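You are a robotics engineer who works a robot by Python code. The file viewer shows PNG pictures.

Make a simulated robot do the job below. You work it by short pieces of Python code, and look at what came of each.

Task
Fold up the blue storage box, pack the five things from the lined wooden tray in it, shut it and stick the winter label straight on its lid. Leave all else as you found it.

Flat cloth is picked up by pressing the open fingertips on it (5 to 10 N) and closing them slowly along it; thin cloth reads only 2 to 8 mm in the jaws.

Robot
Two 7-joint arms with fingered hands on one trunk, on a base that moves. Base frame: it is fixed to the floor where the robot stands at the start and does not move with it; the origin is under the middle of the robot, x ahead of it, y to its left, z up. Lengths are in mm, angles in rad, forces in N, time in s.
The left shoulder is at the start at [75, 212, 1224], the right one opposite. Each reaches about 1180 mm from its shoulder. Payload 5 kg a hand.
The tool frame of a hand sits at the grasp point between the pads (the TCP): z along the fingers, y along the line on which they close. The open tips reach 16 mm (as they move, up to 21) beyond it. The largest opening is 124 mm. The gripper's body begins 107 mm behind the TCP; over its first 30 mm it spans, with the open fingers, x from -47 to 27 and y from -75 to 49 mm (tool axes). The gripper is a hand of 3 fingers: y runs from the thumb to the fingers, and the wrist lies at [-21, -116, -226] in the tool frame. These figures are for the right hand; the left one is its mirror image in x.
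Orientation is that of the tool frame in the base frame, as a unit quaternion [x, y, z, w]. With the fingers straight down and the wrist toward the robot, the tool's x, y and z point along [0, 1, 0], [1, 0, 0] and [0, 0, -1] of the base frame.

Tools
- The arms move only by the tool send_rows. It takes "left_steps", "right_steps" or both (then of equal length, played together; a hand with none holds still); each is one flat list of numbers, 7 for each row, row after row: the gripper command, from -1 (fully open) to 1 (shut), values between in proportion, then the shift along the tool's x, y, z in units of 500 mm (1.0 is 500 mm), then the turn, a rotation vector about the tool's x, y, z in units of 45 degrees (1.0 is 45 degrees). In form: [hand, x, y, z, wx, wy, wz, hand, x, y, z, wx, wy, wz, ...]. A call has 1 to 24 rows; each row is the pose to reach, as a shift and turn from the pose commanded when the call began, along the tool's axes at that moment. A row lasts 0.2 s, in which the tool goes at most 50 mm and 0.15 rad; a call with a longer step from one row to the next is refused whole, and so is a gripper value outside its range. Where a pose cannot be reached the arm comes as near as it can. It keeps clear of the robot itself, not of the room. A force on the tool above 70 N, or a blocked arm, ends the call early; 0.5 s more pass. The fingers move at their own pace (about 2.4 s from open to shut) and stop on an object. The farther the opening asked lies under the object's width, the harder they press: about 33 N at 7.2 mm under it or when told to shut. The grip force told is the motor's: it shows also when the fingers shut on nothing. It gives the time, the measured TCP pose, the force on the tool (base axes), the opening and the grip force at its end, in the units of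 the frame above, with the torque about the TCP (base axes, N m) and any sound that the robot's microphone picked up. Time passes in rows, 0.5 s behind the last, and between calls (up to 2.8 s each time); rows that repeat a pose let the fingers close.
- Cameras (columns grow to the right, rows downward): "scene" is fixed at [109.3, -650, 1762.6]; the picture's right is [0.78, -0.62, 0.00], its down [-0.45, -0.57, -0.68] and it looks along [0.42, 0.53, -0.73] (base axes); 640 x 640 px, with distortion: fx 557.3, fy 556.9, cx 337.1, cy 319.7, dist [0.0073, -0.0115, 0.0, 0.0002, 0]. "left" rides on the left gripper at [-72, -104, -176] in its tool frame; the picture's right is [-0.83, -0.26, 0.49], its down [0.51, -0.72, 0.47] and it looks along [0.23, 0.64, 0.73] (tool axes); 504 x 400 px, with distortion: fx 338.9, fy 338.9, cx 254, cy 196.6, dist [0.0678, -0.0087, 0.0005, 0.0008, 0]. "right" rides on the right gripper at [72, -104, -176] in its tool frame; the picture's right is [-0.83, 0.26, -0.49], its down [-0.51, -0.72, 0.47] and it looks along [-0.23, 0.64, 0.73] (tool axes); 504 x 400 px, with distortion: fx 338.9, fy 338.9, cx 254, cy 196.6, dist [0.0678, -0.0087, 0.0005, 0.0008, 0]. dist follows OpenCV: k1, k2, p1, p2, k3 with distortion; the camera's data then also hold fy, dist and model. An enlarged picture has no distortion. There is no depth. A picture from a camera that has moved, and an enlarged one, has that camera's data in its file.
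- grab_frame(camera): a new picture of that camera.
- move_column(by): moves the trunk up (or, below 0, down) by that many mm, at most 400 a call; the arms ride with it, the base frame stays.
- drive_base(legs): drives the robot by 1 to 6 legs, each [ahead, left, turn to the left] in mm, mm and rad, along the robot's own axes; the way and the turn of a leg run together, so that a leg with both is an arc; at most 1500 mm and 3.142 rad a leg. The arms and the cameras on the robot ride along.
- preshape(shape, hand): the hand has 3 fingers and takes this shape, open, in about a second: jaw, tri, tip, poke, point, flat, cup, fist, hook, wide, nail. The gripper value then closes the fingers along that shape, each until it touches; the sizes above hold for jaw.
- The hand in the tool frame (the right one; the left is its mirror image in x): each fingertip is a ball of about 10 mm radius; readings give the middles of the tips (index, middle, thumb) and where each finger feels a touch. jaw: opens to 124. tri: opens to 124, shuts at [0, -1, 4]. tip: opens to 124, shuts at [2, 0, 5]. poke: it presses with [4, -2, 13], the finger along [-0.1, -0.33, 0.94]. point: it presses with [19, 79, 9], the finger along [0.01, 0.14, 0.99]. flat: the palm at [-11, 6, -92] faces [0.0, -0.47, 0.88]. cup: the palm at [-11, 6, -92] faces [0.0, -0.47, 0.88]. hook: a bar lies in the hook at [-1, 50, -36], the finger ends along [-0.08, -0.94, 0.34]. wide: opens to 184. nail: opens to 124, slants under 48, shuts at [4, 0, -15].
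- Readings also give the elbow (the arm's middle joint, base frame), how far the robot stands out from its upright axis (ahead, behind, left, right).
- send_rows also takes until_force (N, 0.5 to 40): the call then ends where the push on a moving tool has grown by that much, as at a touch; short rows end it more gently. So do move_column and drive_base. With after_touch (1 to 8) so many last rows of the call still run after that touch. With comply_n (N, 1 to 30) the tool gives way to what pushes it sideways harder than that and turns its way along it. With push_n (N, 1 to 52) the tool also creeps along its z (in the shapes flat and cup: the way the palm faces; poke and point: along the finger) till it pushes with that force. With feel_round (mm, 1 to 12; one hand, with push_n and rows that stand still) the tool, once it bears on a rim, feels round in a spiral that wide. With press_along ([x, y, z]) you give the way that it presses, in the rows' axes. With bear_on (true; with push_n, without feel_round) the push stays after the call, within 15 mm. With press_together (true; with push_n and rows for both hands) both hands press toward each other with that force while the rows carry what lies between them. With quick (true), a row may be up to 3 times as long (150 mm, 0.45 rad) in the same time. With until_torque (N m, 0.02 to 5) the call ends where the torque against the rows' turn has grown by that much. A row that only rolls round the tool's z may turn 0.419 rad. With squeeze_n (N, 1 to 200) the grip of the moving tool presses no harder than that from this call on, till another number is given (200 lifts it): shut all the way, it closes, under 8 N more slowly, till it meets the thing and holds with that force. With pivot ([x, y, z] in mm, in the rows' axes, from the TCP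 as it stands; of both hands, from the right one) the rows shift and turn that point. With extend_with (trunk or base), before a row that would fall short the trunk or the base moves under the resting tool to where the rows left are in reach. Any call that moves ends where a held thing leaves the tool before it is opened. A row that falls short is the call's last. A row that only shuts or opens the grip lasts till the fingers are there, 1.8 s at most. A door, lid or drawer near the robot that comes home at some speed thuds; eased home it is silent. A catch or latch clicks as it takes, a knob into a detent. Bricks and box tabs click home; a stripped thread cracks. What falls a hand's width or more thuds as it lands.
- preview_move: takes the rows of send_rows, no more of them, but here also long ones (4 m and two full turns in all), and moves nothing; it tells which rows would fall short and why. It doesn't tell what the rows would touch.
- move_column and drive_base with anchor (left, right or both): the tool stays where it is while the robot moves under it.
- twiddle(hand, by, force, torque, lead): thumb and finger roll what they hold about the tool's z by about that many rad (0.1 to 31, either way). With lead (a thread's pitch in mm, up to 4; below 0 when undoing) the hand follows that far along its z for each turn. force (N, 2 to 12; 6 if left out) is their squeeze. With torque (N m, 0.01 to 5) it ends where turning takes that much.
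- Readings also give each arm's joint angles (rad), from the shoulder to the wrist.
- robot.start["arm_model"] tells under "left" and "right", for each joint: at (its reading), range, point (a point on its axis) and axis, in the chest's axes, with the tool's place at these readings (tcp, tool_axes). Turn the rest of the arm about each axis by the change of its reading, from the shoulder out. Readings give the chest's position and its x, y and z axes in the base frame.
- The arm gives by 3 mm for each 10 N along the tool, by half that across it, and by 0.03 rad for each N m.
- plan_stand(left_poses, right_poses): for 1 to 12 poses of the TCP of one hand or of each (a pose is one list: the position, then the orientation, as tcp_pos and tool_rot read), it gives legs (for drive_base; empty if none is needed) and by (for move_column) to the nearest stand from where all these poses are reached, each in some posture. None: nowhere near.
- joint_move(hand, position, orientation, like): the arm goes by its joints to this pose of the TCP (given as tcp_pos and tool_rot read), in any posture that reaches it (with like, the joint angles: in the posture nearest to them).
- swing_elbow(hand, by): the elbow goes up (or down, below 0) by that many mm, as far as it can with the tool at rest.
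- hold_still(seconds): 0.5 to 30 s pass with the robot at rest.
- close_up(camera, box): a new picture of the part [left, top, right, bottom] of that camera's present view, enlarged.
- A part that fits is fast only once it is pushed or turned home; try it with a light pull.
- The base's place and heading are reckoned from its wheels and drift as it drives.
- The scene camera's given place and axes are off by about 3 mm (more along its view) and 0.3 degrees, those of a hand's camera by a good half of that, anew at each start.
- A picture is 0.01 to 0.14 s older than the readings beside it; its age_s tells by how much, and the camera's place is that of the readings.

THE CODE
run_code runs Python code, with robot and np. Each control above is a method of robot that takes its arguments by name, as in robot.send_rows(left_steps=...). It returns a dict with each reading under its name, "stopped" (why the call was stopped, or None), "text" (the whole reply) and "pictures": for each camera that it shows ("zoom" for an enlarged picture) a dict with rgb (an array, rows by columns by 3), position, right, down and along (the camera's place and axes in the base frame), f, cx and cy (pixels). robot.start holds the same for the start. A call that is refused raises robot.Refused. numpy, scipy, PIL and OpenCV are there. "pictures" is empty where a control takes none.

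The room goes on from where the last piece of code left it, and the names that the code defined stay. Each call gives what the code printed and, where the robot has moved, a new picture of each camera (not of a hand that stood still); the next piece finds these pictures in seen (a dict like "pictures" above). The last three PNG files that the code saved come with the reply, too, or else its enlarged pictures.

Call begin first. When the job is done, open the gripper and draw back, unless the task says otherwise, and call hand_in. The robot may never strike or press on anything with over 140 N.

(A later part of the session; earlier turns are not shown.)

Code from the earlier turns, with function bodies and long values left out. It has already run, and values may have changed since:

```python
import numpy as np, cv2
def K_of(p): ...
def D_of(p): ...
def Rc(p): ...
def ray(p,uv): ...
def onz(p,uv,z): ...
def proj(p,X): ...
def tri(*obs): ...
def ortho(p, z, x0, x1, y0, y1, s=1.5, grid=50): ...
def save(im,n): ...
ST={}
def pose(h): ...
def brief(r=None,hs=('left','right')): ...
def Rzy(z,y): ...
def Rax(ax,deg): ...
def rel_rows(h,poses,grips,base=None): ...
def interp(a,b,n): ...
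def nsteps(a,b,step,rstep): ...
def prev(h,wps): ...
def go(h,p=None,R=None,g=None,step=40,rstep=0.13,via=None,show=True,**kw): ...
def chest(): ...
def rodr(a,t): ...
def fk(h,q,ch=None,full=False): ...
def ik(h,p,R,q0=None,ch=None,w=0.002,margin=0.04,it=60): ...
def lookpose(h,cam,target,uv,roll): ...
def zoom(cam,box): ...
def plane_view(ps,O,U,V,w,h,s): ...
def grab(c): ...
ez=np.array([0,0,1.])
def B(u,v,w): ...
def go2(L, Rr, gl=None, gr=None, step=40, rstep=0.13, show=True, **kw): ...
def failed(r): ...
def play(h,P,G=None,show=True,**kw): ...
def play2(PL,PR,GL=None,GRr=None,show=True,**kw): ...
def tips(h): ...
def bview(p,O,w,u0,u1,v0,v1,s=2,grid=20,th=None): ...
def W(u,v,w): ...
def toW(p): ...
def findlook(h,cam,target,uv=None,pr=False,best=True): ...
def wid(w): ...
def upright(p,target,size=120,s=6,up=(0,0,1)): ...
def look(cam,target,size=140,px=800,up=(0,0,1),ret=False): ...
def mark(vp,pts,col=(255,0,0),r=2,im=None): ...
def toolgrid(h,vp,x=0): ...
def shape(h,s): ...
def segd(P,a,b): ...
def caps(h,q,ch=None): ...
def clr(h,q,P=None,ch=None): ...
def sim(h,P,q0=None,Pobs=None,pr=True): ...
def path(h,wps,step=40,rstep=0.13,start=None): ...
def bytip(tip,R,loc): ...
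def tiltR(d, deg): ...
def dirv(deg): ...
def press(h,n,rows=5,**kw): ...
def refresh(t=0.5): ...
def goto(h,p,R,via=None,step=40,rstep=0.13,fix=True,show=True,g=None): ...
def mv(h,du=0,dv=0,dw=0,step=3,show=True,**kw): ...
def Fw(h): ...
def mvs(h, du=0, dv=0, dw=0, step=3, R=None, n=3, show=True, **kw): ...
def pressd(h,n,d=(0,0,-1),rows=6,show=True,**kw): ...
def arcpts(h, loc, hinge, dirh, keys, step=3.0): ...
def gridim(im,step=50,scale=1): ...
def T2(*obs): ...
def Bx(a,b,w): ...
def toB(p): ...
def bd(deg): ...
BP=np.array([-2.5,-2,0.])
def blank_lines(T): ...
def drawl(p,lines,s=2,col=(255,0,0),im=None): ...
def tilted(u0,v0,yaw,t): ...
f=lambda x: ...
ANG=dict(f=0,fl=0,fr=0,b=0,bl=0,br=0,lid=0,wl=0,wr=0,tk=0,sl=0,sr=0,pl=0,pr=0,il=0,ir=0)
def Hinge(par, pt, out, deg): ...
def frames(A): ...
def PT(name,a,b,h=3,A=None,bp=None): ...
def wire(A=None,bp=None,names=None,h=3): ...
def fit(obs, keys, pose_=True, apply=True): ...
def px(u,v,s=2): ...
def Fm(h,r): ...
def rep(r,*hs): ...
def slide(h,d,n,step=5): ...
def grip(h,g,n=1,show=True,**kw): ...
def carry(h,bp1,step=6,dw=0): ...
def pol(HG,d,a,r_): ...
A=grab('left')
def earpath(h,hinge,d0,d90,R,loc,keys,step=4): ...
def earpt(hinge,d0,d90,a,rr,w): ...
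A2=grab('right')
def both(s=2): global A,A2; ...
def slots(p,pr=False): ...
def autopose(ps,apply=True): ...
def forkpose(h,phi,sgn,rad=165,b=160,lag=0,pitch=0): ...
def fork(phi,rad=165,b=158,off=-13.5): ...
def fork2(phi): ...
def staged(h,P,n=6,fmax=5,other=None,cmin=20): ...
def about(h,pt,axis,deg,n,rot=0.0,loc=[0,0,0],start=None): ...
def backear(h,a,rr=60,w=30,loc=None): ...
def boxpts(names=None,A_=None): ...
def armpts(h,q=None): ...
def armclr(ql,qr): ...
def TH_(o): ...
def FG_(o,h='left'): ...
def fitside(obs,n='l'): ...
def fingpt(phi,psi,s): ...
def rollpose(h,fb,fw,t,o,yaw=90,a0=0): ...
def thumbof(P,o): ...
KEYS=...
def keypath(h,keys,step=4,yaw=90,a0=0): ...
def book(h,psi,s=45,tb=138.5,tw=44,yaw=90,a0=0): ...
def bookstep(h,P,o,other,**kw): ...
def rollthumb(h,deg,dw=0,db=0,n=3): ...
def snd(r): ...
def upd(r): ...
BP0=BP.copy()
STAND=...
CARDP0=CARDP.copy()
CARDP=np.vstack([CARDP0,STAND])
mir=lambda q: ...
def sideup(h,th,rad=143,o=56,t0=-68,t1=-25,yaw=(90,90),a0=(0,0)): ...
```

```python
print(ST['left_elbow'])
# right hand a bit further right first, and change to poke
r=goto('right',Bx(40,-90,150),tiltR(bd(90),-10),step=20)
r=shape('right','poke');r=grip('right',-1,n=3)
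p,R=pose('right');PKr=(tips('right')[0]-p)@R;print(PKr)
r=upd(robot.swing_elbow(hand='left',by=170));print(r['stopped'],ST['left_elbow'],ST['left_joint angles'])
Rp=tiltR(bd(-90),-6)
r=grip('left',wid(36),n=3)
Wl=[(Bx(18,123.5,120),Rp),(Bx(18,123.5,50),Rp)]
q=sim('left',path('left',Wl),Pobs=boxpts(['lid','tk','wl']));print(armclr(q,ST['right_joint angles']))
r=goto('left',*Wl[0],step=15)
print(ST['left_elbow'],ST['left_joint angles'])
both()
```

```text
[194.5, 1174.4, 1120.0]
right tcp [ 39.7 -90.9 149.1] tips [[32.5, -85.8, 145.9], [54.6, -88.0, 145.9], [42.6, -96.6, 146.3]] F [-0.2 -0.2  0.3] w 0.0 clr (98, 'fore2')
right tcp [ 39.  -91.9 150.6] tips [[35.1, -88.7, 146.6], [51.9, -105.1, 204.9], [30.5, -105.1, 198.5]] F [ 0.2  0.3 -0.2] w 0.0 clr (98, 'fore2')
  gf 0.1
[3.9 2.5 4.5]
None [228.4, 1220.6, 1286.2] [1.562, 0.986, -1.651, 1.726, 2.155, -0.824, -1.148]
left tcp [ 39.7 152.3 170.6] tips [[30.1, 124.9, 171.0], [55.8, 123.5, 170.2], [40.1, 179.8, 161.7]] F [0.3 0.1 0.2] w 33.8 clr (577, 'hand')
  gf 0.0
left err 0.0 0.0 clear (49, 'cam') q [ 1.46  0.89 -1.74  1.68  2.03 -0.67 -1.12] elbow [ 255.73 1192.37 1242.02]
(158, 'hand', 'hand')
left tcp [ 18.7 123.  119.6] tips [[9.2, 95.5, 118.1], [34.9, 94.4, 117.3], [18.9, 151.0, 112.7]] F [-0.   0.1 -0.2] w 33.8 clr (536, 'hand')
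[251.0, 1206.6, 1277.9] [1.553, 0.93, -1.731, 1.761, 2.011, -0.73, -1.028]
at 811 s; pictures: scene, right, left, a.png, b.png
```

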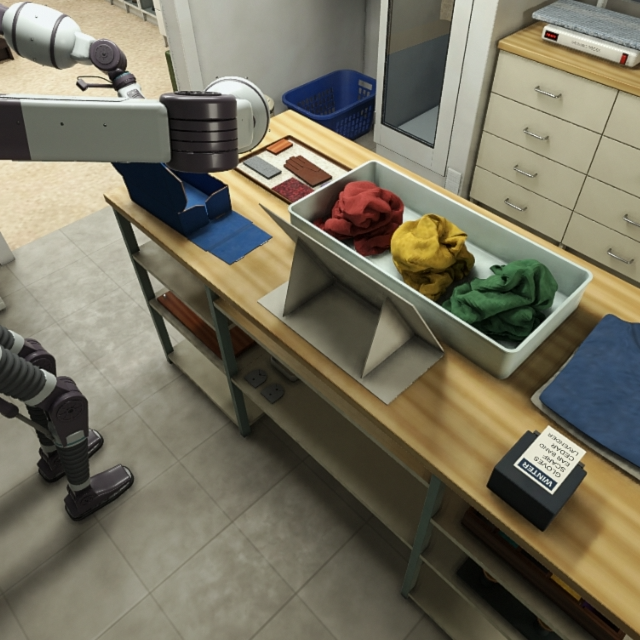

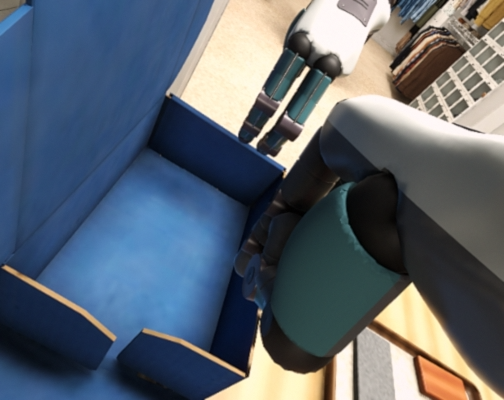

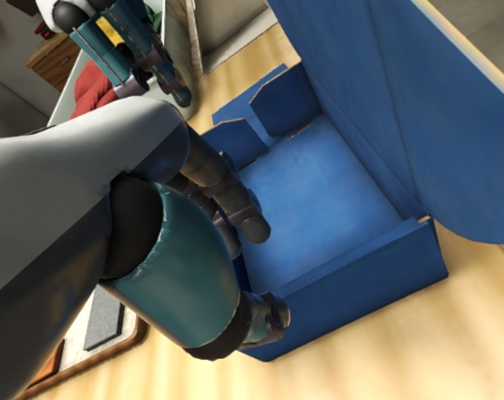

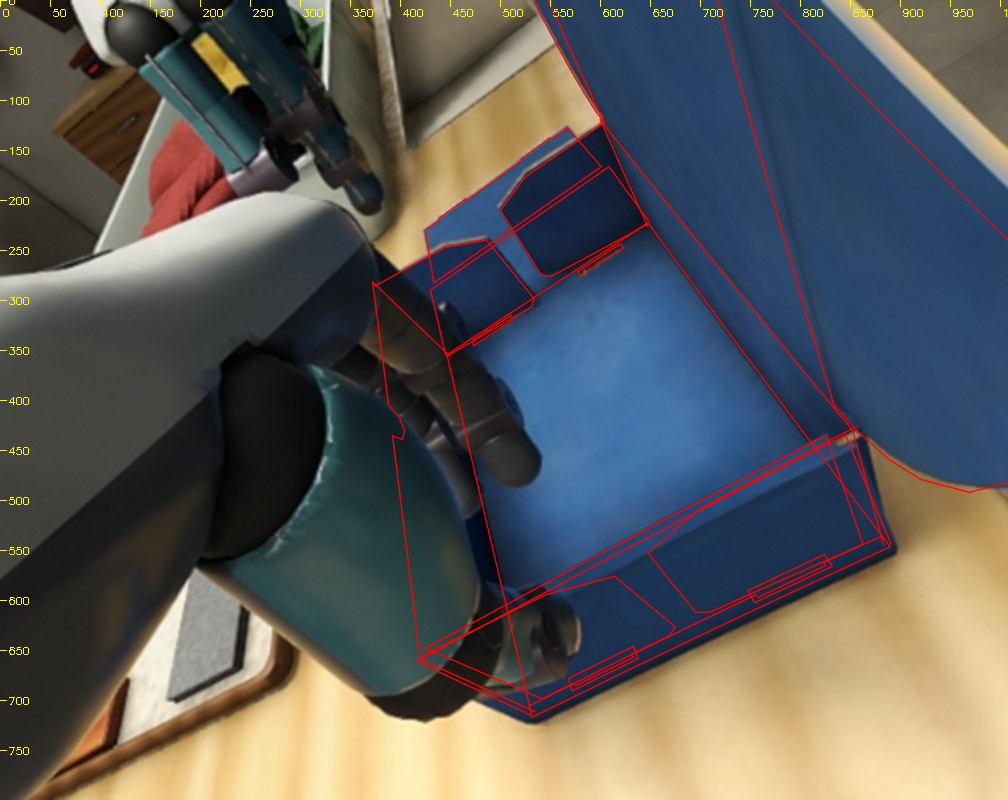

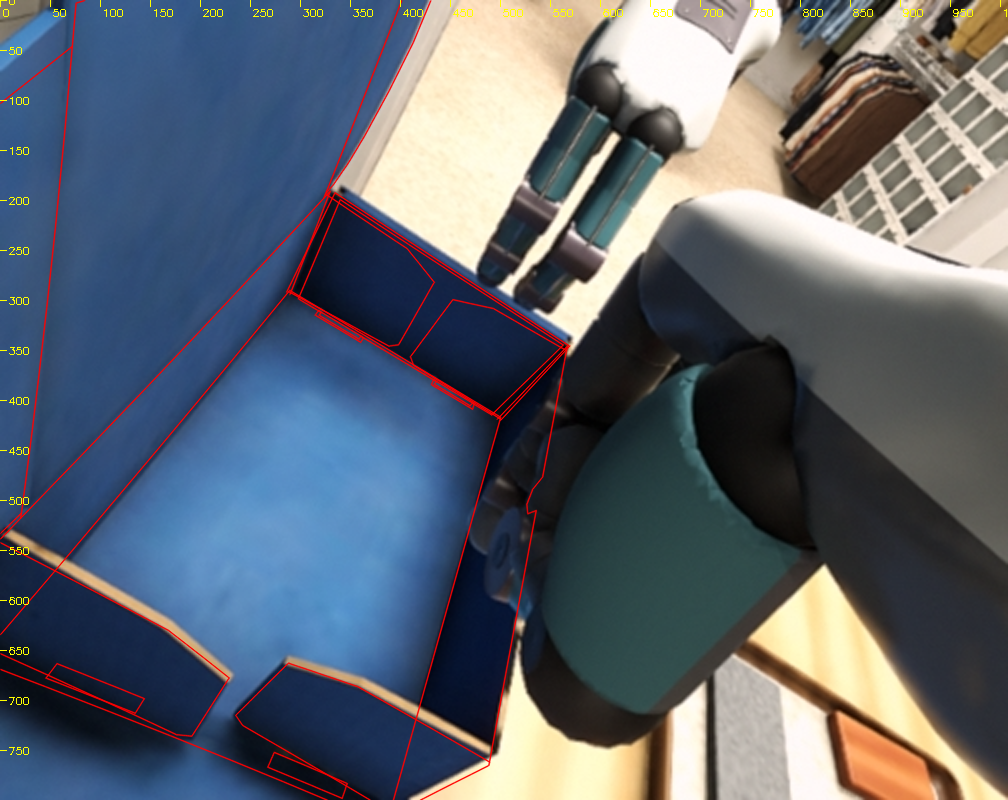

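```python
r=goto('left',Bx(18,125,52),Rp,step=10)
r=grip('left',1.0,n=6,squeeze_n=25)
Rv=tiltR(bd(90),-10)
PKr=np.array([4.0,2.2,4.3])
Wn=[bytip(Bx(30,-95,110),Rv,PKr),bytip(Bx(30,-95,58),Rv,PKr)]
q=sim('right',path('right',Wn+[bytip(Bx(30,-114,58),Rv,PKr)]));print(armclr(ST['left_joint angles'],q),clr('right',q,boxpts(['lid','tk','wr'])))
```

```text
left tcp [ 18.3 124.6  51.2] tips [[9.1, 97.0, 49.6], [34.8, 96.1, 48.8], [18.3, 152.6, 44.3]] F [0.2 0.1 0. ] w 33.8 clr (538, 'hand')
  > left_touch: [[-8.8, 3.2, 5.0], [15.4, 3.2, 3.6], [0.3, -6.5, 4.1]]
left tcp [ 18.3 124.5  51.1] tips [[9.8, 115.1, 45.9], [32.8, 113.7, 46.6], [18.2, 138.3, 45.8]] F [ 0.1 -0.2  0.4] w 0.5 clr (538, 'hand')
  gf 25.5
right err 0.3 0.0 clear (24, 'fore2') q [ 1.58  0.78 -1.89  1.56  2.35 -0.69 -1.41] elbow [ 431.92  120.98 1268.22]
(161, 'hand', 'hand') (62, 'cam')
at 815 s; pictures: scene, left
```

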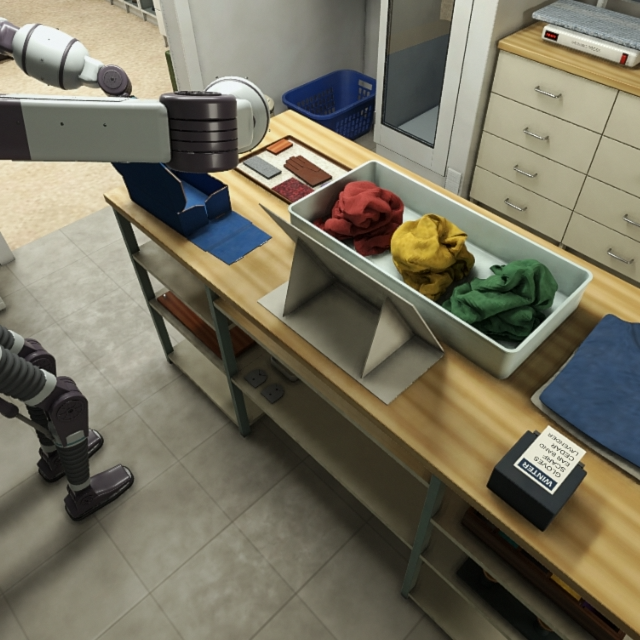

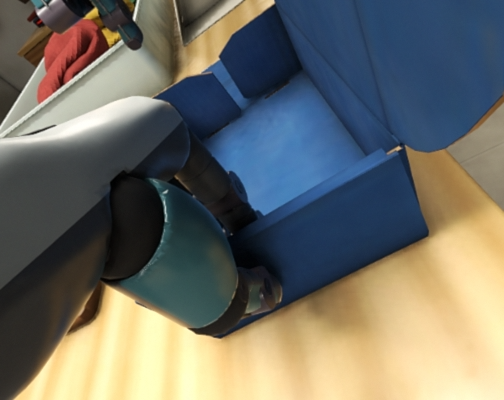

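```python
Rv=tiltR(bd(90),8)
Wn=[bytip(Bx(32,-93,110),Rv,PKr),bytip(Bx(32,-95,60),Rv,PKr)]
q=sim('right',path('right',Wn+[bytip(Bx(32,-114,60),Rv,PKr)]));print(armclr(ST['left_joint angles'],q),clr('right',q,boxpts(['lid','tk','wr'])))
if clr('right',q)[0]>50:
    r=goto('right',*Wn[1],via=Wn[:1],step=15)
    P=path('right',[bytip(Bx(32,-113.5,60),Rv,PKr)],step=2)
    r,ok=staged('right',P,n=5,fmax=3,other='left');rep(r,'right')
    r=goto('right',*bytip(Bx(32,-98,62),Rv,PKr),step=5)
    r=goto('right',Bx(45,-95,160),tiltR(bd(90),-5),via=[bytip(Bx(32,-98,120),Rv,PKr)],step=20)
    ANG['fr']=88
    both()
```

```text
right err 0.0 0.0 clear (113, 'fore2') q [ 1.82  0.63 -2.17  1.62  2.08 -0.63 -1.  ] elbow [ 475.31  180.53 1346.78]
(127, 'hand', 'hand') (52, 'cam')
  > left_touch: [[-9.2, 2.3, 4.5], [15.1, 3.5, 3.6], [-0.3, -7.1, 4.2]]
right tcp [ 36.5 -96.5  64.6] tips [[32.8, -95.9, 60.4], [49.6, -92.1, 120.2], [28.2, -94.0, 114.3]] F [ 0.1  0.2 -0.1] w 0.0 clr (125, 'fore2')
5 / 10 F [-0.5  0.4  0.1] [] [-0.1 -0.3  0.1] 118
10 / 10 F [ 0.3  0.1 -0.4] [] [-0.3 -0.4  0.4] 112
  > left_touch: [[-8.7, 3.3, 5.5], [15.1, 2.9, 4.1], [-1.0, -7.5, 4.6]]
right tcp [  35.7 -114.7   66.5] tips [[32.0, -114.0, 62.3], [49.0, -110.9, 122.1], [27.6, -112.8, 116.2]] F [ 0.3  0.1 -0.4] w 0.0 clr (112, 'fore2')
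  > left_touch: [[-9.3, 3.1, 4.9], [15.1, 2.6, 3.5], [-1.5, -6.9, 5.0]]
right tcp [  37.2 -100.4   65.4] tips [[33.5, -99.8, 61.2], [50.3, -96.1, 121.0], [28.9, -98.1, 115.1]] F [ 0.4 -0.   0.5] w 0.0 clr (125, 'fore2')
  > left_touch: [[-9.1, 2.6, 5.5], [15.4, 2.7, 4.2], [-1.1, -7.4, 4.8]]
right tcp [ 44.2 -93.5 158.9] tips [[40.5, -91.9, 154.9], [57.3, -102.4, 214.0], [35.9, -102.8, 207.7]] F [-0.4 -0.1 -0.2] w 0.0 clr (124, 'fore2')
at 825 s; pictures: scene, right, a.png, b.png
```

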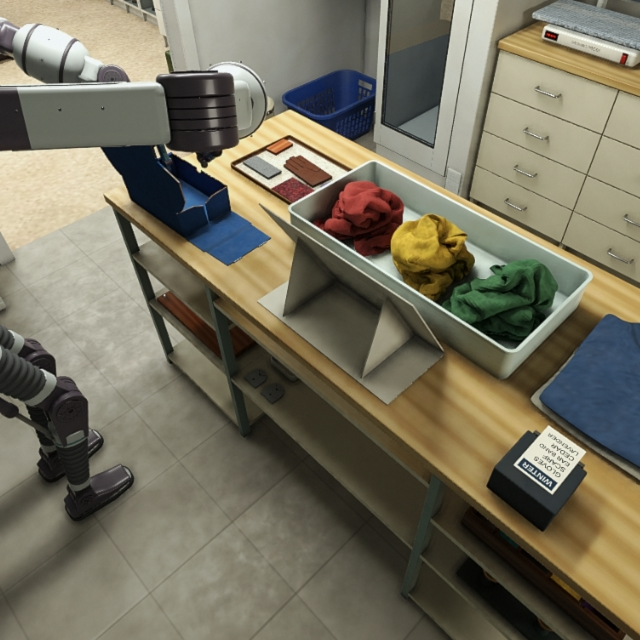

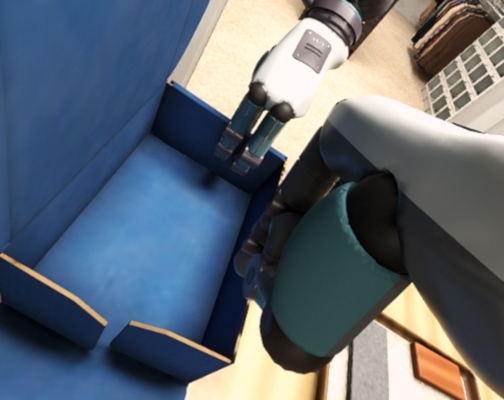

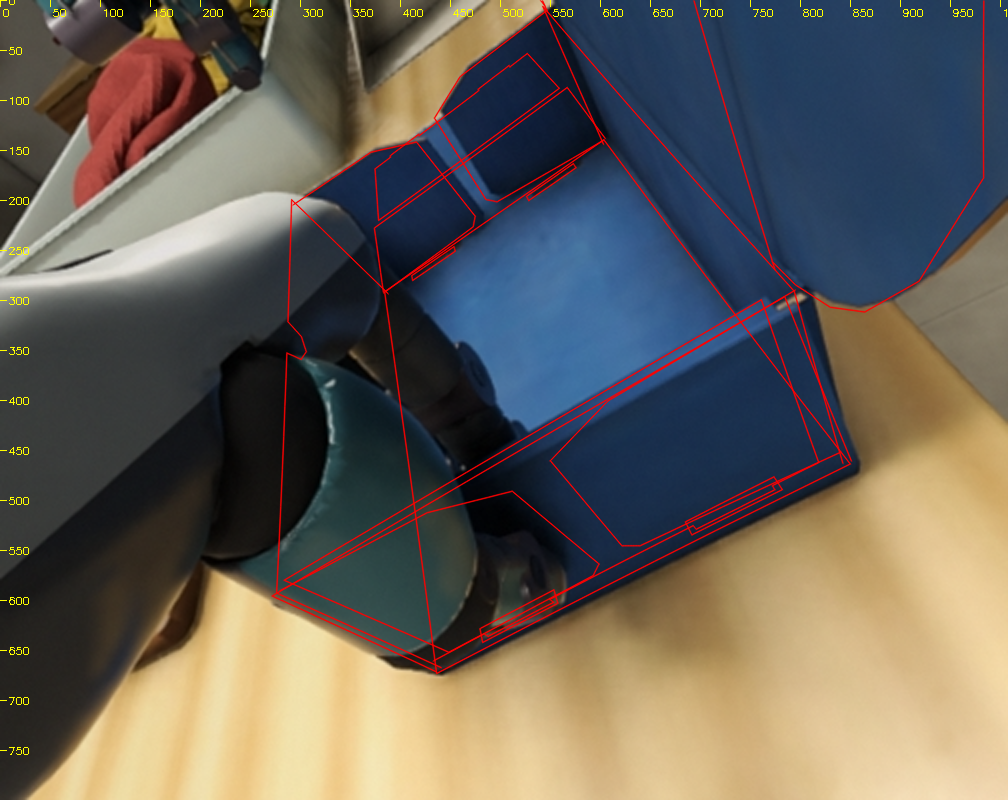

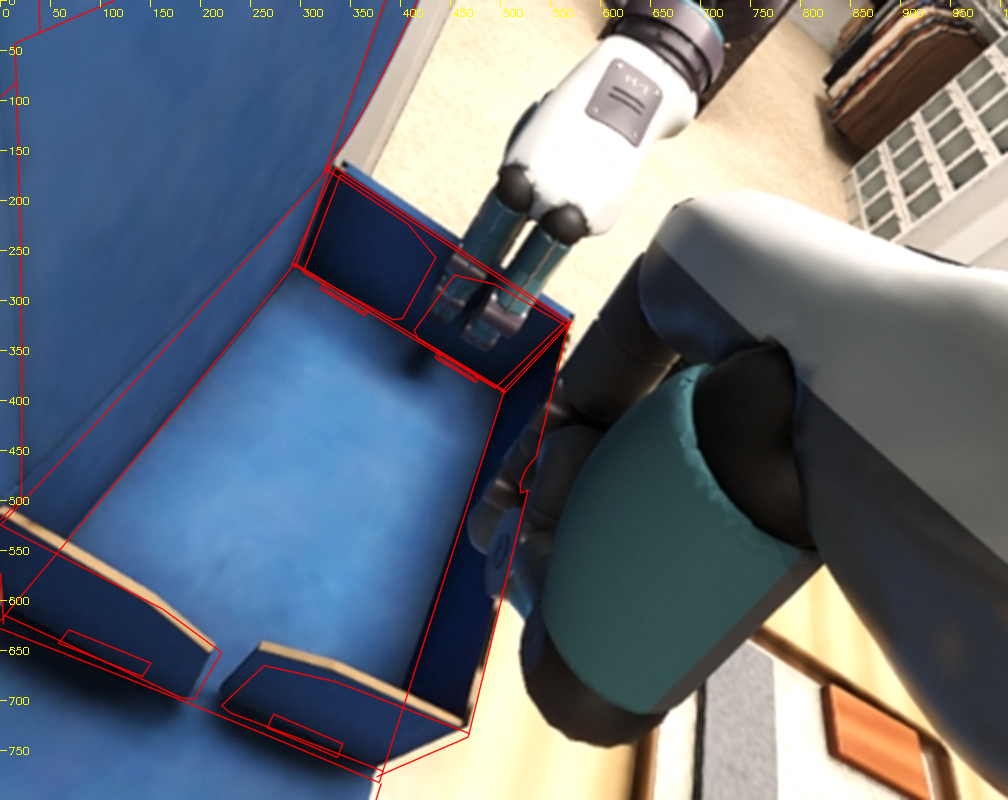

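```python
ANG['fr']=90
tgt=[-15,130,-21]
# simulate first
p,R=pose('left');loc=toB(p);bp0=BP.copy();q=np.array(ST['left_joint angles'])
for t in (0.33,0.66,1):
    BP[:]=bp0+(np.array(tgt)-bp0)*t;q,e,a=ik('left',Bx(*loc),Rax(ez,BP[2]-bp0[2])@R,q);print(round(e,1),q,clr('left',q,boxpts(['lid','tk','wl'])),clr('right',ST['right_joint angles'],boxpts(['lid','tk','wr'])))
BP[:]=bp0
r=grip('left',1.0,n=2,squeeze_n=32)
r=carry('left',tgt,step=5)
print(ST['left_elbow'])
both()
```

```text
0.1 [ 1.45  0.86 -1.71  1.6   2.11 -0.81 -1.3 ] (49, 'cam') (129, 'hand')
0.0 [ 1.44  0.82 -1.69  1.52  2.15 -0.94 -1.45] (49, 'cam') (152, 'hand')
0.0 [ 1.45  0.77 -1.67  1.44  2.17 -1.07 -1.58] (49, 'cam') (176, 'hand')
  > left_touch: [[-9.7, 3.2, 4.6], [16.4, 3.5, 4.3], [-0.5, -6.0, 3.8]]
left tcp [ 18.  124.5  50.9] tips [[8.2, 115.0, 45.8], [33.5, 114.7, 47.9], [16.4, 138.4, 46.2]] F [ 0.1 -0.   0.3] w 0.4 clr (538, 'hand')
  gf 31.7
  > left_touch: [[-9.6, 4.4, 5.1], [15.9, 3.2, 2.9], [-1.5, -5.5, 4.4]]
left tcp [ 16.9 124.9  51.2] tips [[8.5, 114.9, 47.0], [32.3, 115.1, 48.2], [15.5, 137.7, 46.3]] F [-0.7  0.1  0.4] w 0.2 clr (554, 'hand')
[295.5, 1155.6, 1229.0]
at 830 s; pictures: scene, left, a.png, b.png
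```

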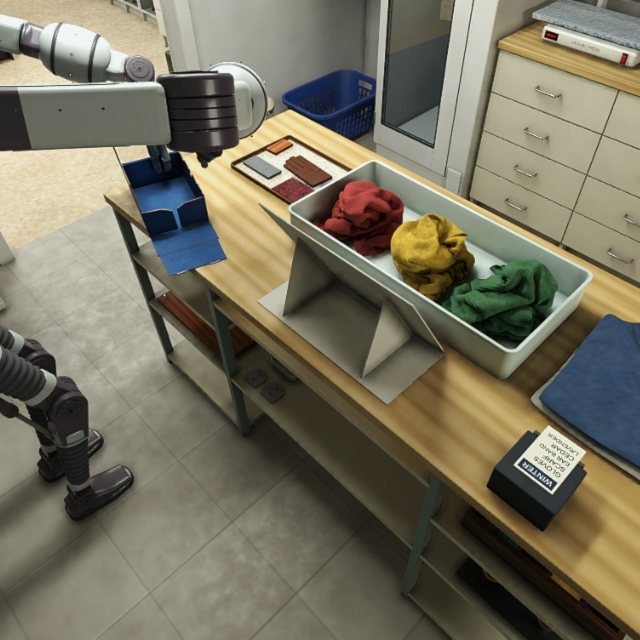

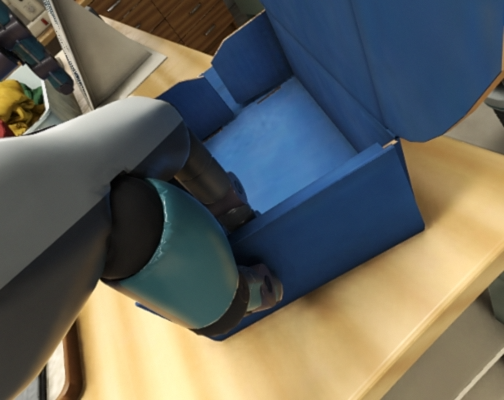

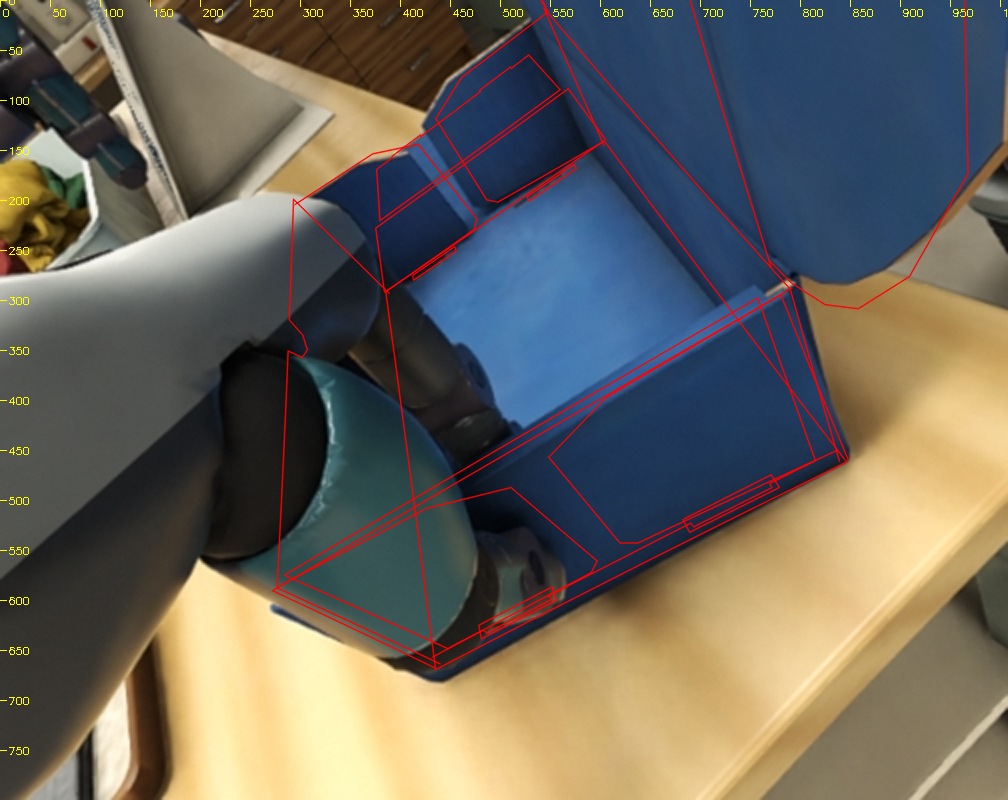

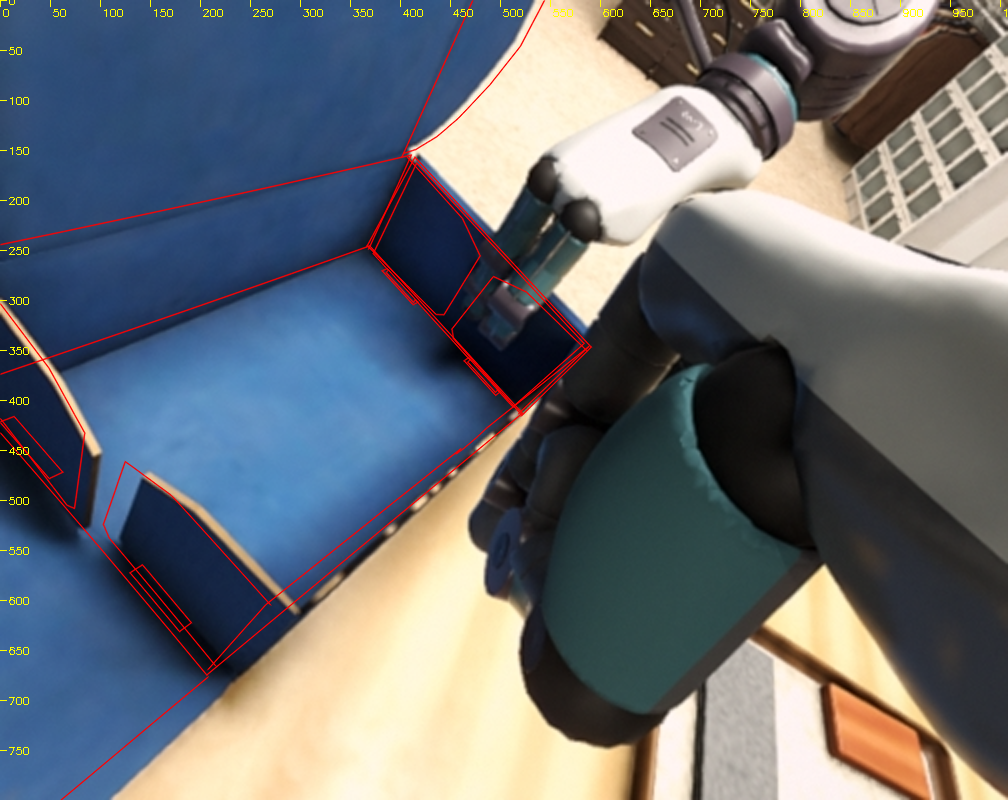

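```python
r=grip('left',wid(36),n=4)
p,R=pose('left')
r=goto('left',p+ez*75,R,step=12)
both()
```

```text
left tcp [ 16.8 125.   51.1] tips [[8.9, 97.0, 49.6], [33.1, 96.6, 49.2], [17.1, 153.5, 45.1]] F [ 0.3 -0.1  0.1] w 37.0 clr (554, 'hand')
  gf 0.1
left tcp [ 17.2 124.8 125.6] tips [[9.3, 96.8, 124.0], [33.5, 96.4, 123.7], [17.4, 153.3, 119.6]] F [-0.  -0.4  0.3] w 37.0 clr (555, 'hand')
at 834 s; pictures: scene, left, a.png, b.png
```

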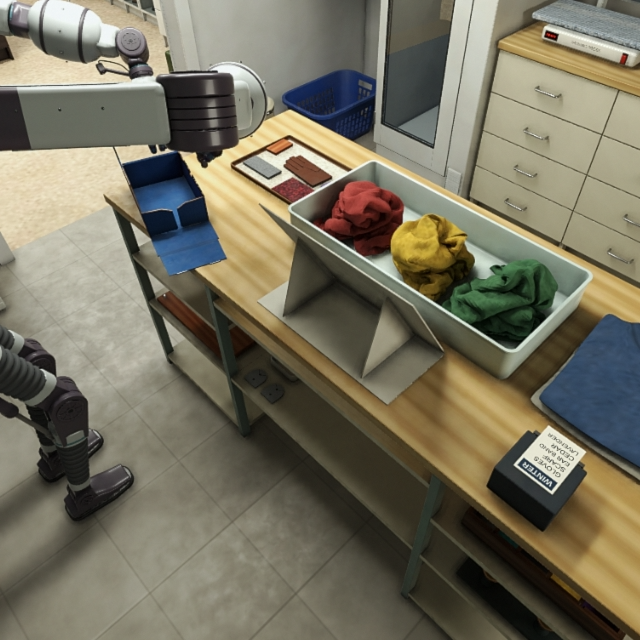

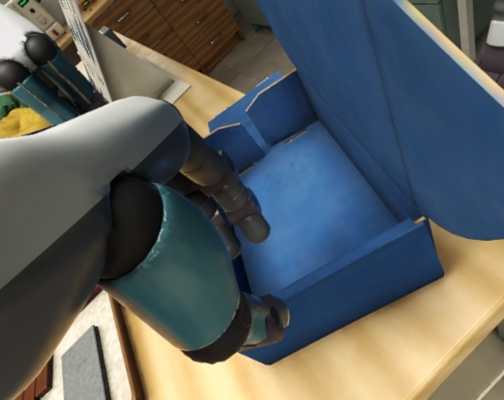

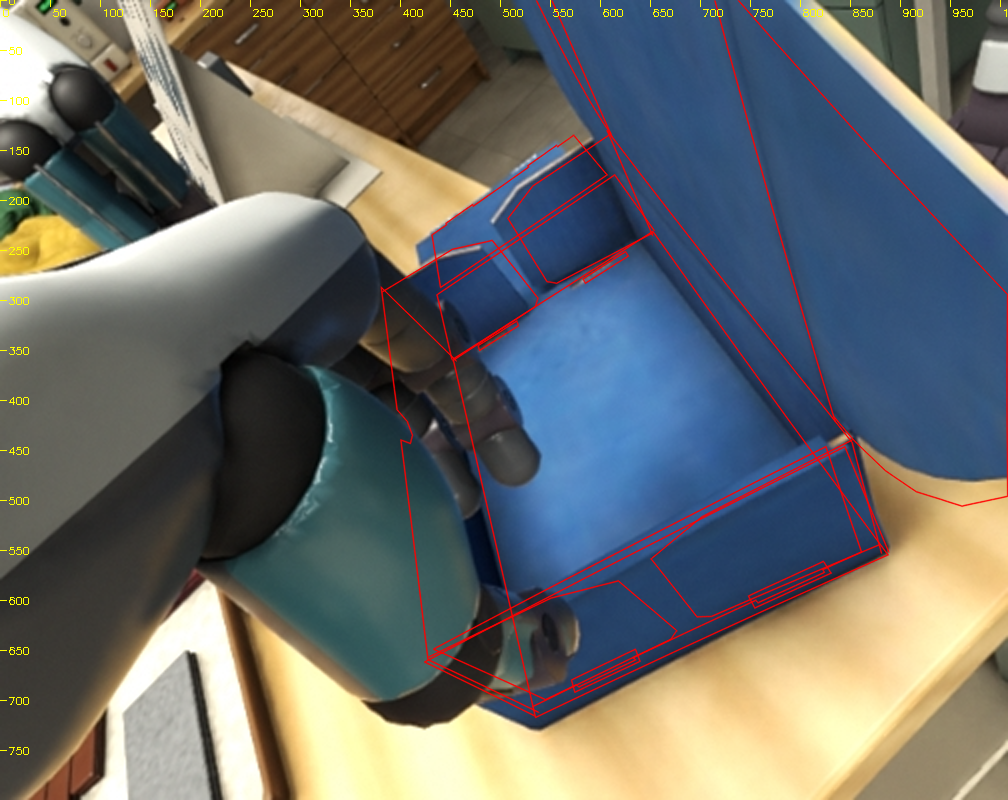

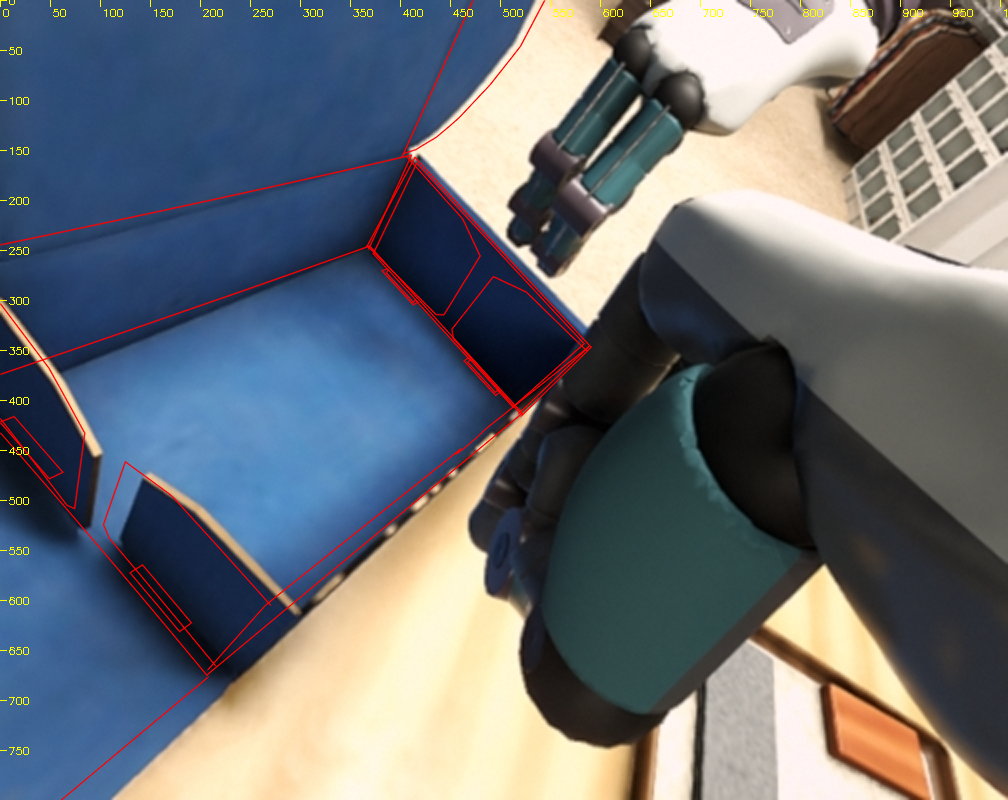

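```python
fit([(A,'sl',(-82.5,127,0),px(889,552)),(A,'sl',(82.5,127,0),px(538,729)),(A,'ir',(74,-296,3),px(416,246)),(A,'base',(-43.5,-121.8,3),px(590,276)),
     (A2,'sr',(82.5,-127,3),px(229,682)),(A2,'fr',(147,-201,1.5),px(147,476)),(A2,'br',(-147,-201,1.5),px(97,455))],['fr','br'])
kw=dict(yaw=(75,90),a0=(-40,0))
print('thumb',toW(Bx(-40,-268,-21)).round(0))
S0=sideup('right',-9,**kw)
pre=(S0[0]-S0[1][:,2]*np.array([1,1,0])*60,S0[1])
print(toW(pre[0]),toW(pose('right')[0]))
Wr=[(W(-10,-60,200),tiltR(dirv(85),-5)),(W(-130,-110,200),tiltR(dirv(70),-20)),(W(-185,-140,110),tiltR(dirv(60),-45)),pre]
q=np.array(ST['right_joint angles'])
for w0,w1 in zip([pose('right')]+Wr[:-1],Wr):
    P=path('right',[w1],start=w0);q1=sim('right',P,q0=q);sim('right',P,q0=q,Pobs=boxpts(['lid','tk','wr']));q=q1
print(prev('right',Wr))
Ph=(Bx(15,55,26),tiltR(bd(-115),0))
ql=sim('left',path('left',[(Bx(15,60,125),Ph[1]),Ph]),Pobs=boxpts(['lid','tk','wl']))
```

```text
pose [-10.6 129.1 -18.8] {'fr': 92.2, 'br': 85.6} res mm [ 0.6  0.   0.3  0.9  1.   0.3  1.4 -1.1  0.6  2.5  0.1  0.2 -0.3 -0.6]
thumb [-135. -112.  -21.]
[-159.53 -148.74   16.06] [ 64.61   5.12 157.1 ]
right err 0.0 0.0 clear (124, 'fore2') q [ 1.97  0.97 -2.11  1.94  2.15 -0.6  -0.95] elbow [ 377.49   46.95 1390.76]
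right err 0.0 0.0 clear (134, 'hand') q [ 1.97  0.97 -2.11  1.94  2.15 -0.6  -0.95] elbow [ 377.49   46.95 1390.76]
right err 0.1 0.0 clear (121, 'wrist') q [ 1.9   1.4  -2.17  2.27  2.12 -0.32 -1.  ] elbow [ 208.98  -62.43 1349.16]
right err 0.1 0.0 clear (109, 'hand') q [ 1.9   1.4  -2.17  2.27  2.12 -0.32 -1.  ] elbow [ 208.98  -62.43 1349.16]
right err 0.1 0.0 clear (132, 'wrist') q [-0.35  1.15 -0.14  2.12  2.84 -0.49 -2.12] elbow [  16.35  -55.01 1171.34]
right err 0.1 0.0 clear (108, 'hand') q [-0.35  1.15 -0.14  2.12  2.84 -0.49 -2.12] elbow [  16.35  -55.01 1171.34]
right err 0.0 0.0 clear (116, 'wrist') q [-0.18  0.7  -0.17  1.67  2.84 -1.01 -2.31] elbow [ -33.11   72.16 1002.39]
right err 0.0 0.0 clear (154, 'hand') q [-0.18  0.7  -0.17  1.67  2.84 -1.01 -2.31] elbow [ -33.11   72.16 1002.39]
every row is in reach
right fingertips at the last pose, as now bent (base frame): [[437.0, 422.0, 816.0], [426.0, 363.0, 834.0], [410.0, 378.0, 831.0]]
left err 0.0 0.0 clear (36, 'fore2') q [ 1.46  0.6  -1.73  1.42  2.03 -1.21 -1.72] elbow [ 348.22 1094.56 1219.32]
at 834 s; pictures: scene
```

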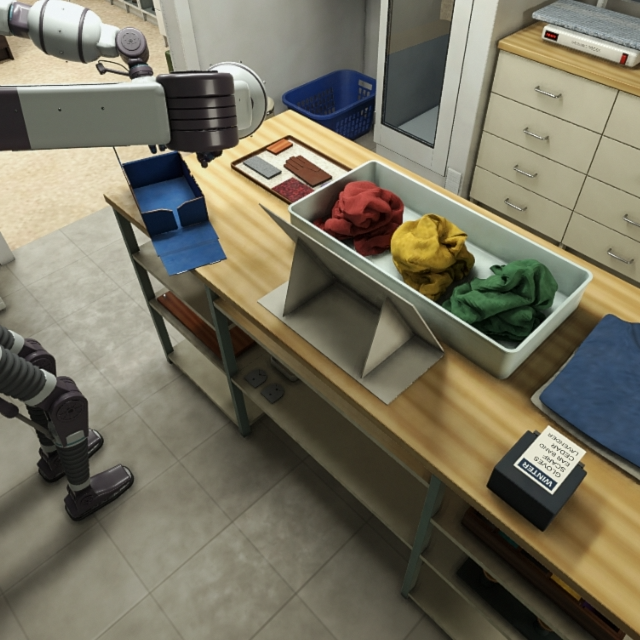

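```python
r=goto('right',*Wr[1],via=Wr[:1],step=30);print(ST['right_joint angles'],ST['right_elbow'])
r=shape('right','jaw');r=grip('right',-1,n=3,show=False);r=grip('right',wid(56),n=4)
r=upd(robot.swing_elbow(hand='right',by=-220));print(r['stopped'],ST['right_elbow'],ST['right_joint angles'],clr('right',ST['right_joint angles']))
r=upd(robot.swing_elbow(hand='left',by=70));print(r['stopped'],ST['left_elbow'],ST['left_joint angles'])
r=grip('left',1.0,n=4,squeeze_n=30)
ql=sim('left',path('left',[(Bx(15,60,125),Ph[1]),Ph]),Pobs=boxpts(['lid','tk','wl']))
r=goto('left',Bx(15,60,115),Ph[1],step=15);print(ST['left_elbow'],clr('left',ST['left_joint angles'],boxpts(['lid','tk','wl'])))
ql=sim('left',path('left',[Ph]),Pobs=boxpts(['lid','tk','wl']))
```

```text
right tcp [ -35.4 -263.6  200. ] tips [[-39.1, -261.0, 196.5], [-23.0, -286.3, 251.2], [-44.4, -284.7, 244.9]] F [-0.4  0.  -0. ] w 0.0 clr (134, 'wrist')
[1.866, 1.4, -2.135, 2.269, 2.098, -0.325, -0.979] [207.6, -62.5, 1346.0]
right tcp [ -35.5 -263.4  199.8] tips [[-43.4, -226.1, 207.6], [-19.6, -227.4, 207.6], [-36.1, -298.6, 181.9]] F [ 0.  -0.1 -0.1] w 55.0 clr (134, 'wrist')
  gf 0.0
None [118.2, -21.9, 1120.5] [0.18, 1.077, -0.182, 2.267, 1.625, -0.883, -0.691] (134, 'wrist')
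None [315.8, 1160.1, 1332.9] [1.772, 0.78, -2.011, 1.541, 2.424, -0.979, -1.62]
left tcp [ 17.8 122.4 126.4] tips [[10.1, 116.6, 123.7], [34.1, 120.6, 124.0], [18.9, 128.4, 124.4]] F [-0.1  0.1 -0.1] w 0.2 clr (555, 'hand')
  gf 30.6
left err 0.0 0.0 clear (56, 'fore2') q [ 1.67  0.55 -2.05  1.43  2.29 -1.05 -1.82] elbow [ 380.42 1080.48 1285.54]
left tcp [ 14.5  60.1 114.7] tips [[5.3, 58.1, 111.4], [26.9, 53.3, 111.2], [18.0, 65.3, 113.3]] F [-0.5  0.1  0. ] w 0.2 clr (488, 'hand')
[368.3, 1100.8, 1342.2] (69, 'hand')
left err 0.0 0.0 clear (57, 'fore2') q [ 1.68  0.55 -2.07  1.43  2.3  -1.04 -1.83] elbow [ 382.89 1080.2  1288.85]
at 852 s; pictures: scene, right, left
```

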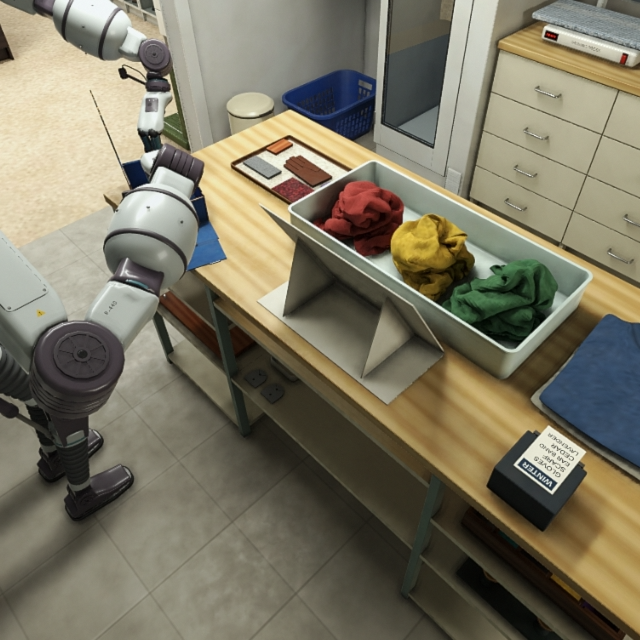

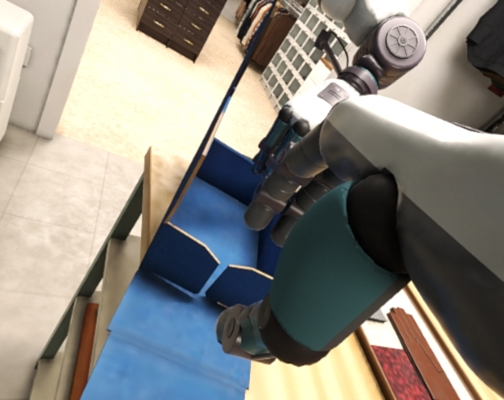

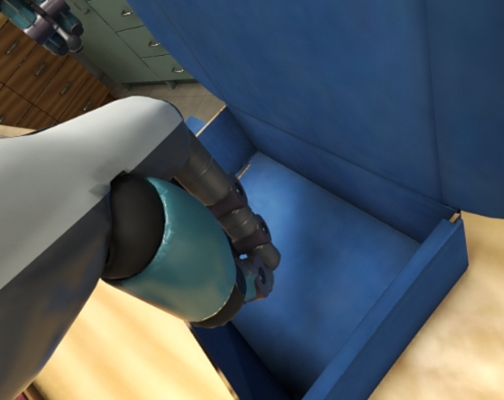

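```python
r=goto('left',Bx(10,47,26),Ph[1],step=12)
r=pressd('left',22,bear_on=True,rows=8)
q=sim('right',path('right',Wr[2:]));sim('right',path('right',Wr[2:]),Pobs=boxpts(['lid','tk','wr']))
PS=[sideup('right',t,**kw) for t in np.arange(-7,106,2.5)]
sim('right',path('right',Wr[2:]+[S0])+PS)
r=goto('right',*Wr[3],via=Wr[2:3],step=25);print(ST['right_joint angles'],ST['right_elbow'])
both()
```

```text
left tcp [10.9 47.3 26.6] tips [[1.6, 45.2, 23.3], [23.3, 40.5, 23.1], [14.3, 52.5, 25.2]] F [0.1 0.3 0.4] w 0.2 clr (479, 'hand')
left tcp [ 8.8 48.  17.8] tips [[-0.0, 47.0, 14.3], [21.1, 41.3, 14.2], [12.2, 53.3, 16.4]] F [-1.4  1.7 16. ] w 0.2 clr (476, 'hand')
right err 0.2 0.0 clear (116, 'wrist') q [-0.18  0.37  0.16  1.67  2.38 -1.19 -1.96] elbow [-78.32 191.92 932.57]
right err 0.2 0.0 clear (107, 'hand') q [-0.18  0.37  0.16  1.67  2.38 -1.19 -1.96] elbow [-78.32 191.92 932.57]
right err 0.2 0.001 clear (88, 'wrist') q [ 0.61  0.68 -0.63  2.04  1.3  -0.89 -0.54] elbow [ 244.31  124.41 1009.05]
  > left_touch: [[-9.0, 1.9, 9.4], -, -]
right tcp [ -50.8 -310.6   16.1] tips [[-54.5, -289.9, 48.8], [-31.7, -296.6, 48.4], [-53.2, -320.7, -22.0]] F [-0.1 -0.2 -0.4] w 55.0 clr (114, 'wrist')
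[-0.175, 0.349, 0.182, 1.665, 2.356, -1.213, -1.941] [-75.7, 201.5, 930.3]
at 860 s; pictures: scene, right, left, a.png, b.png
```

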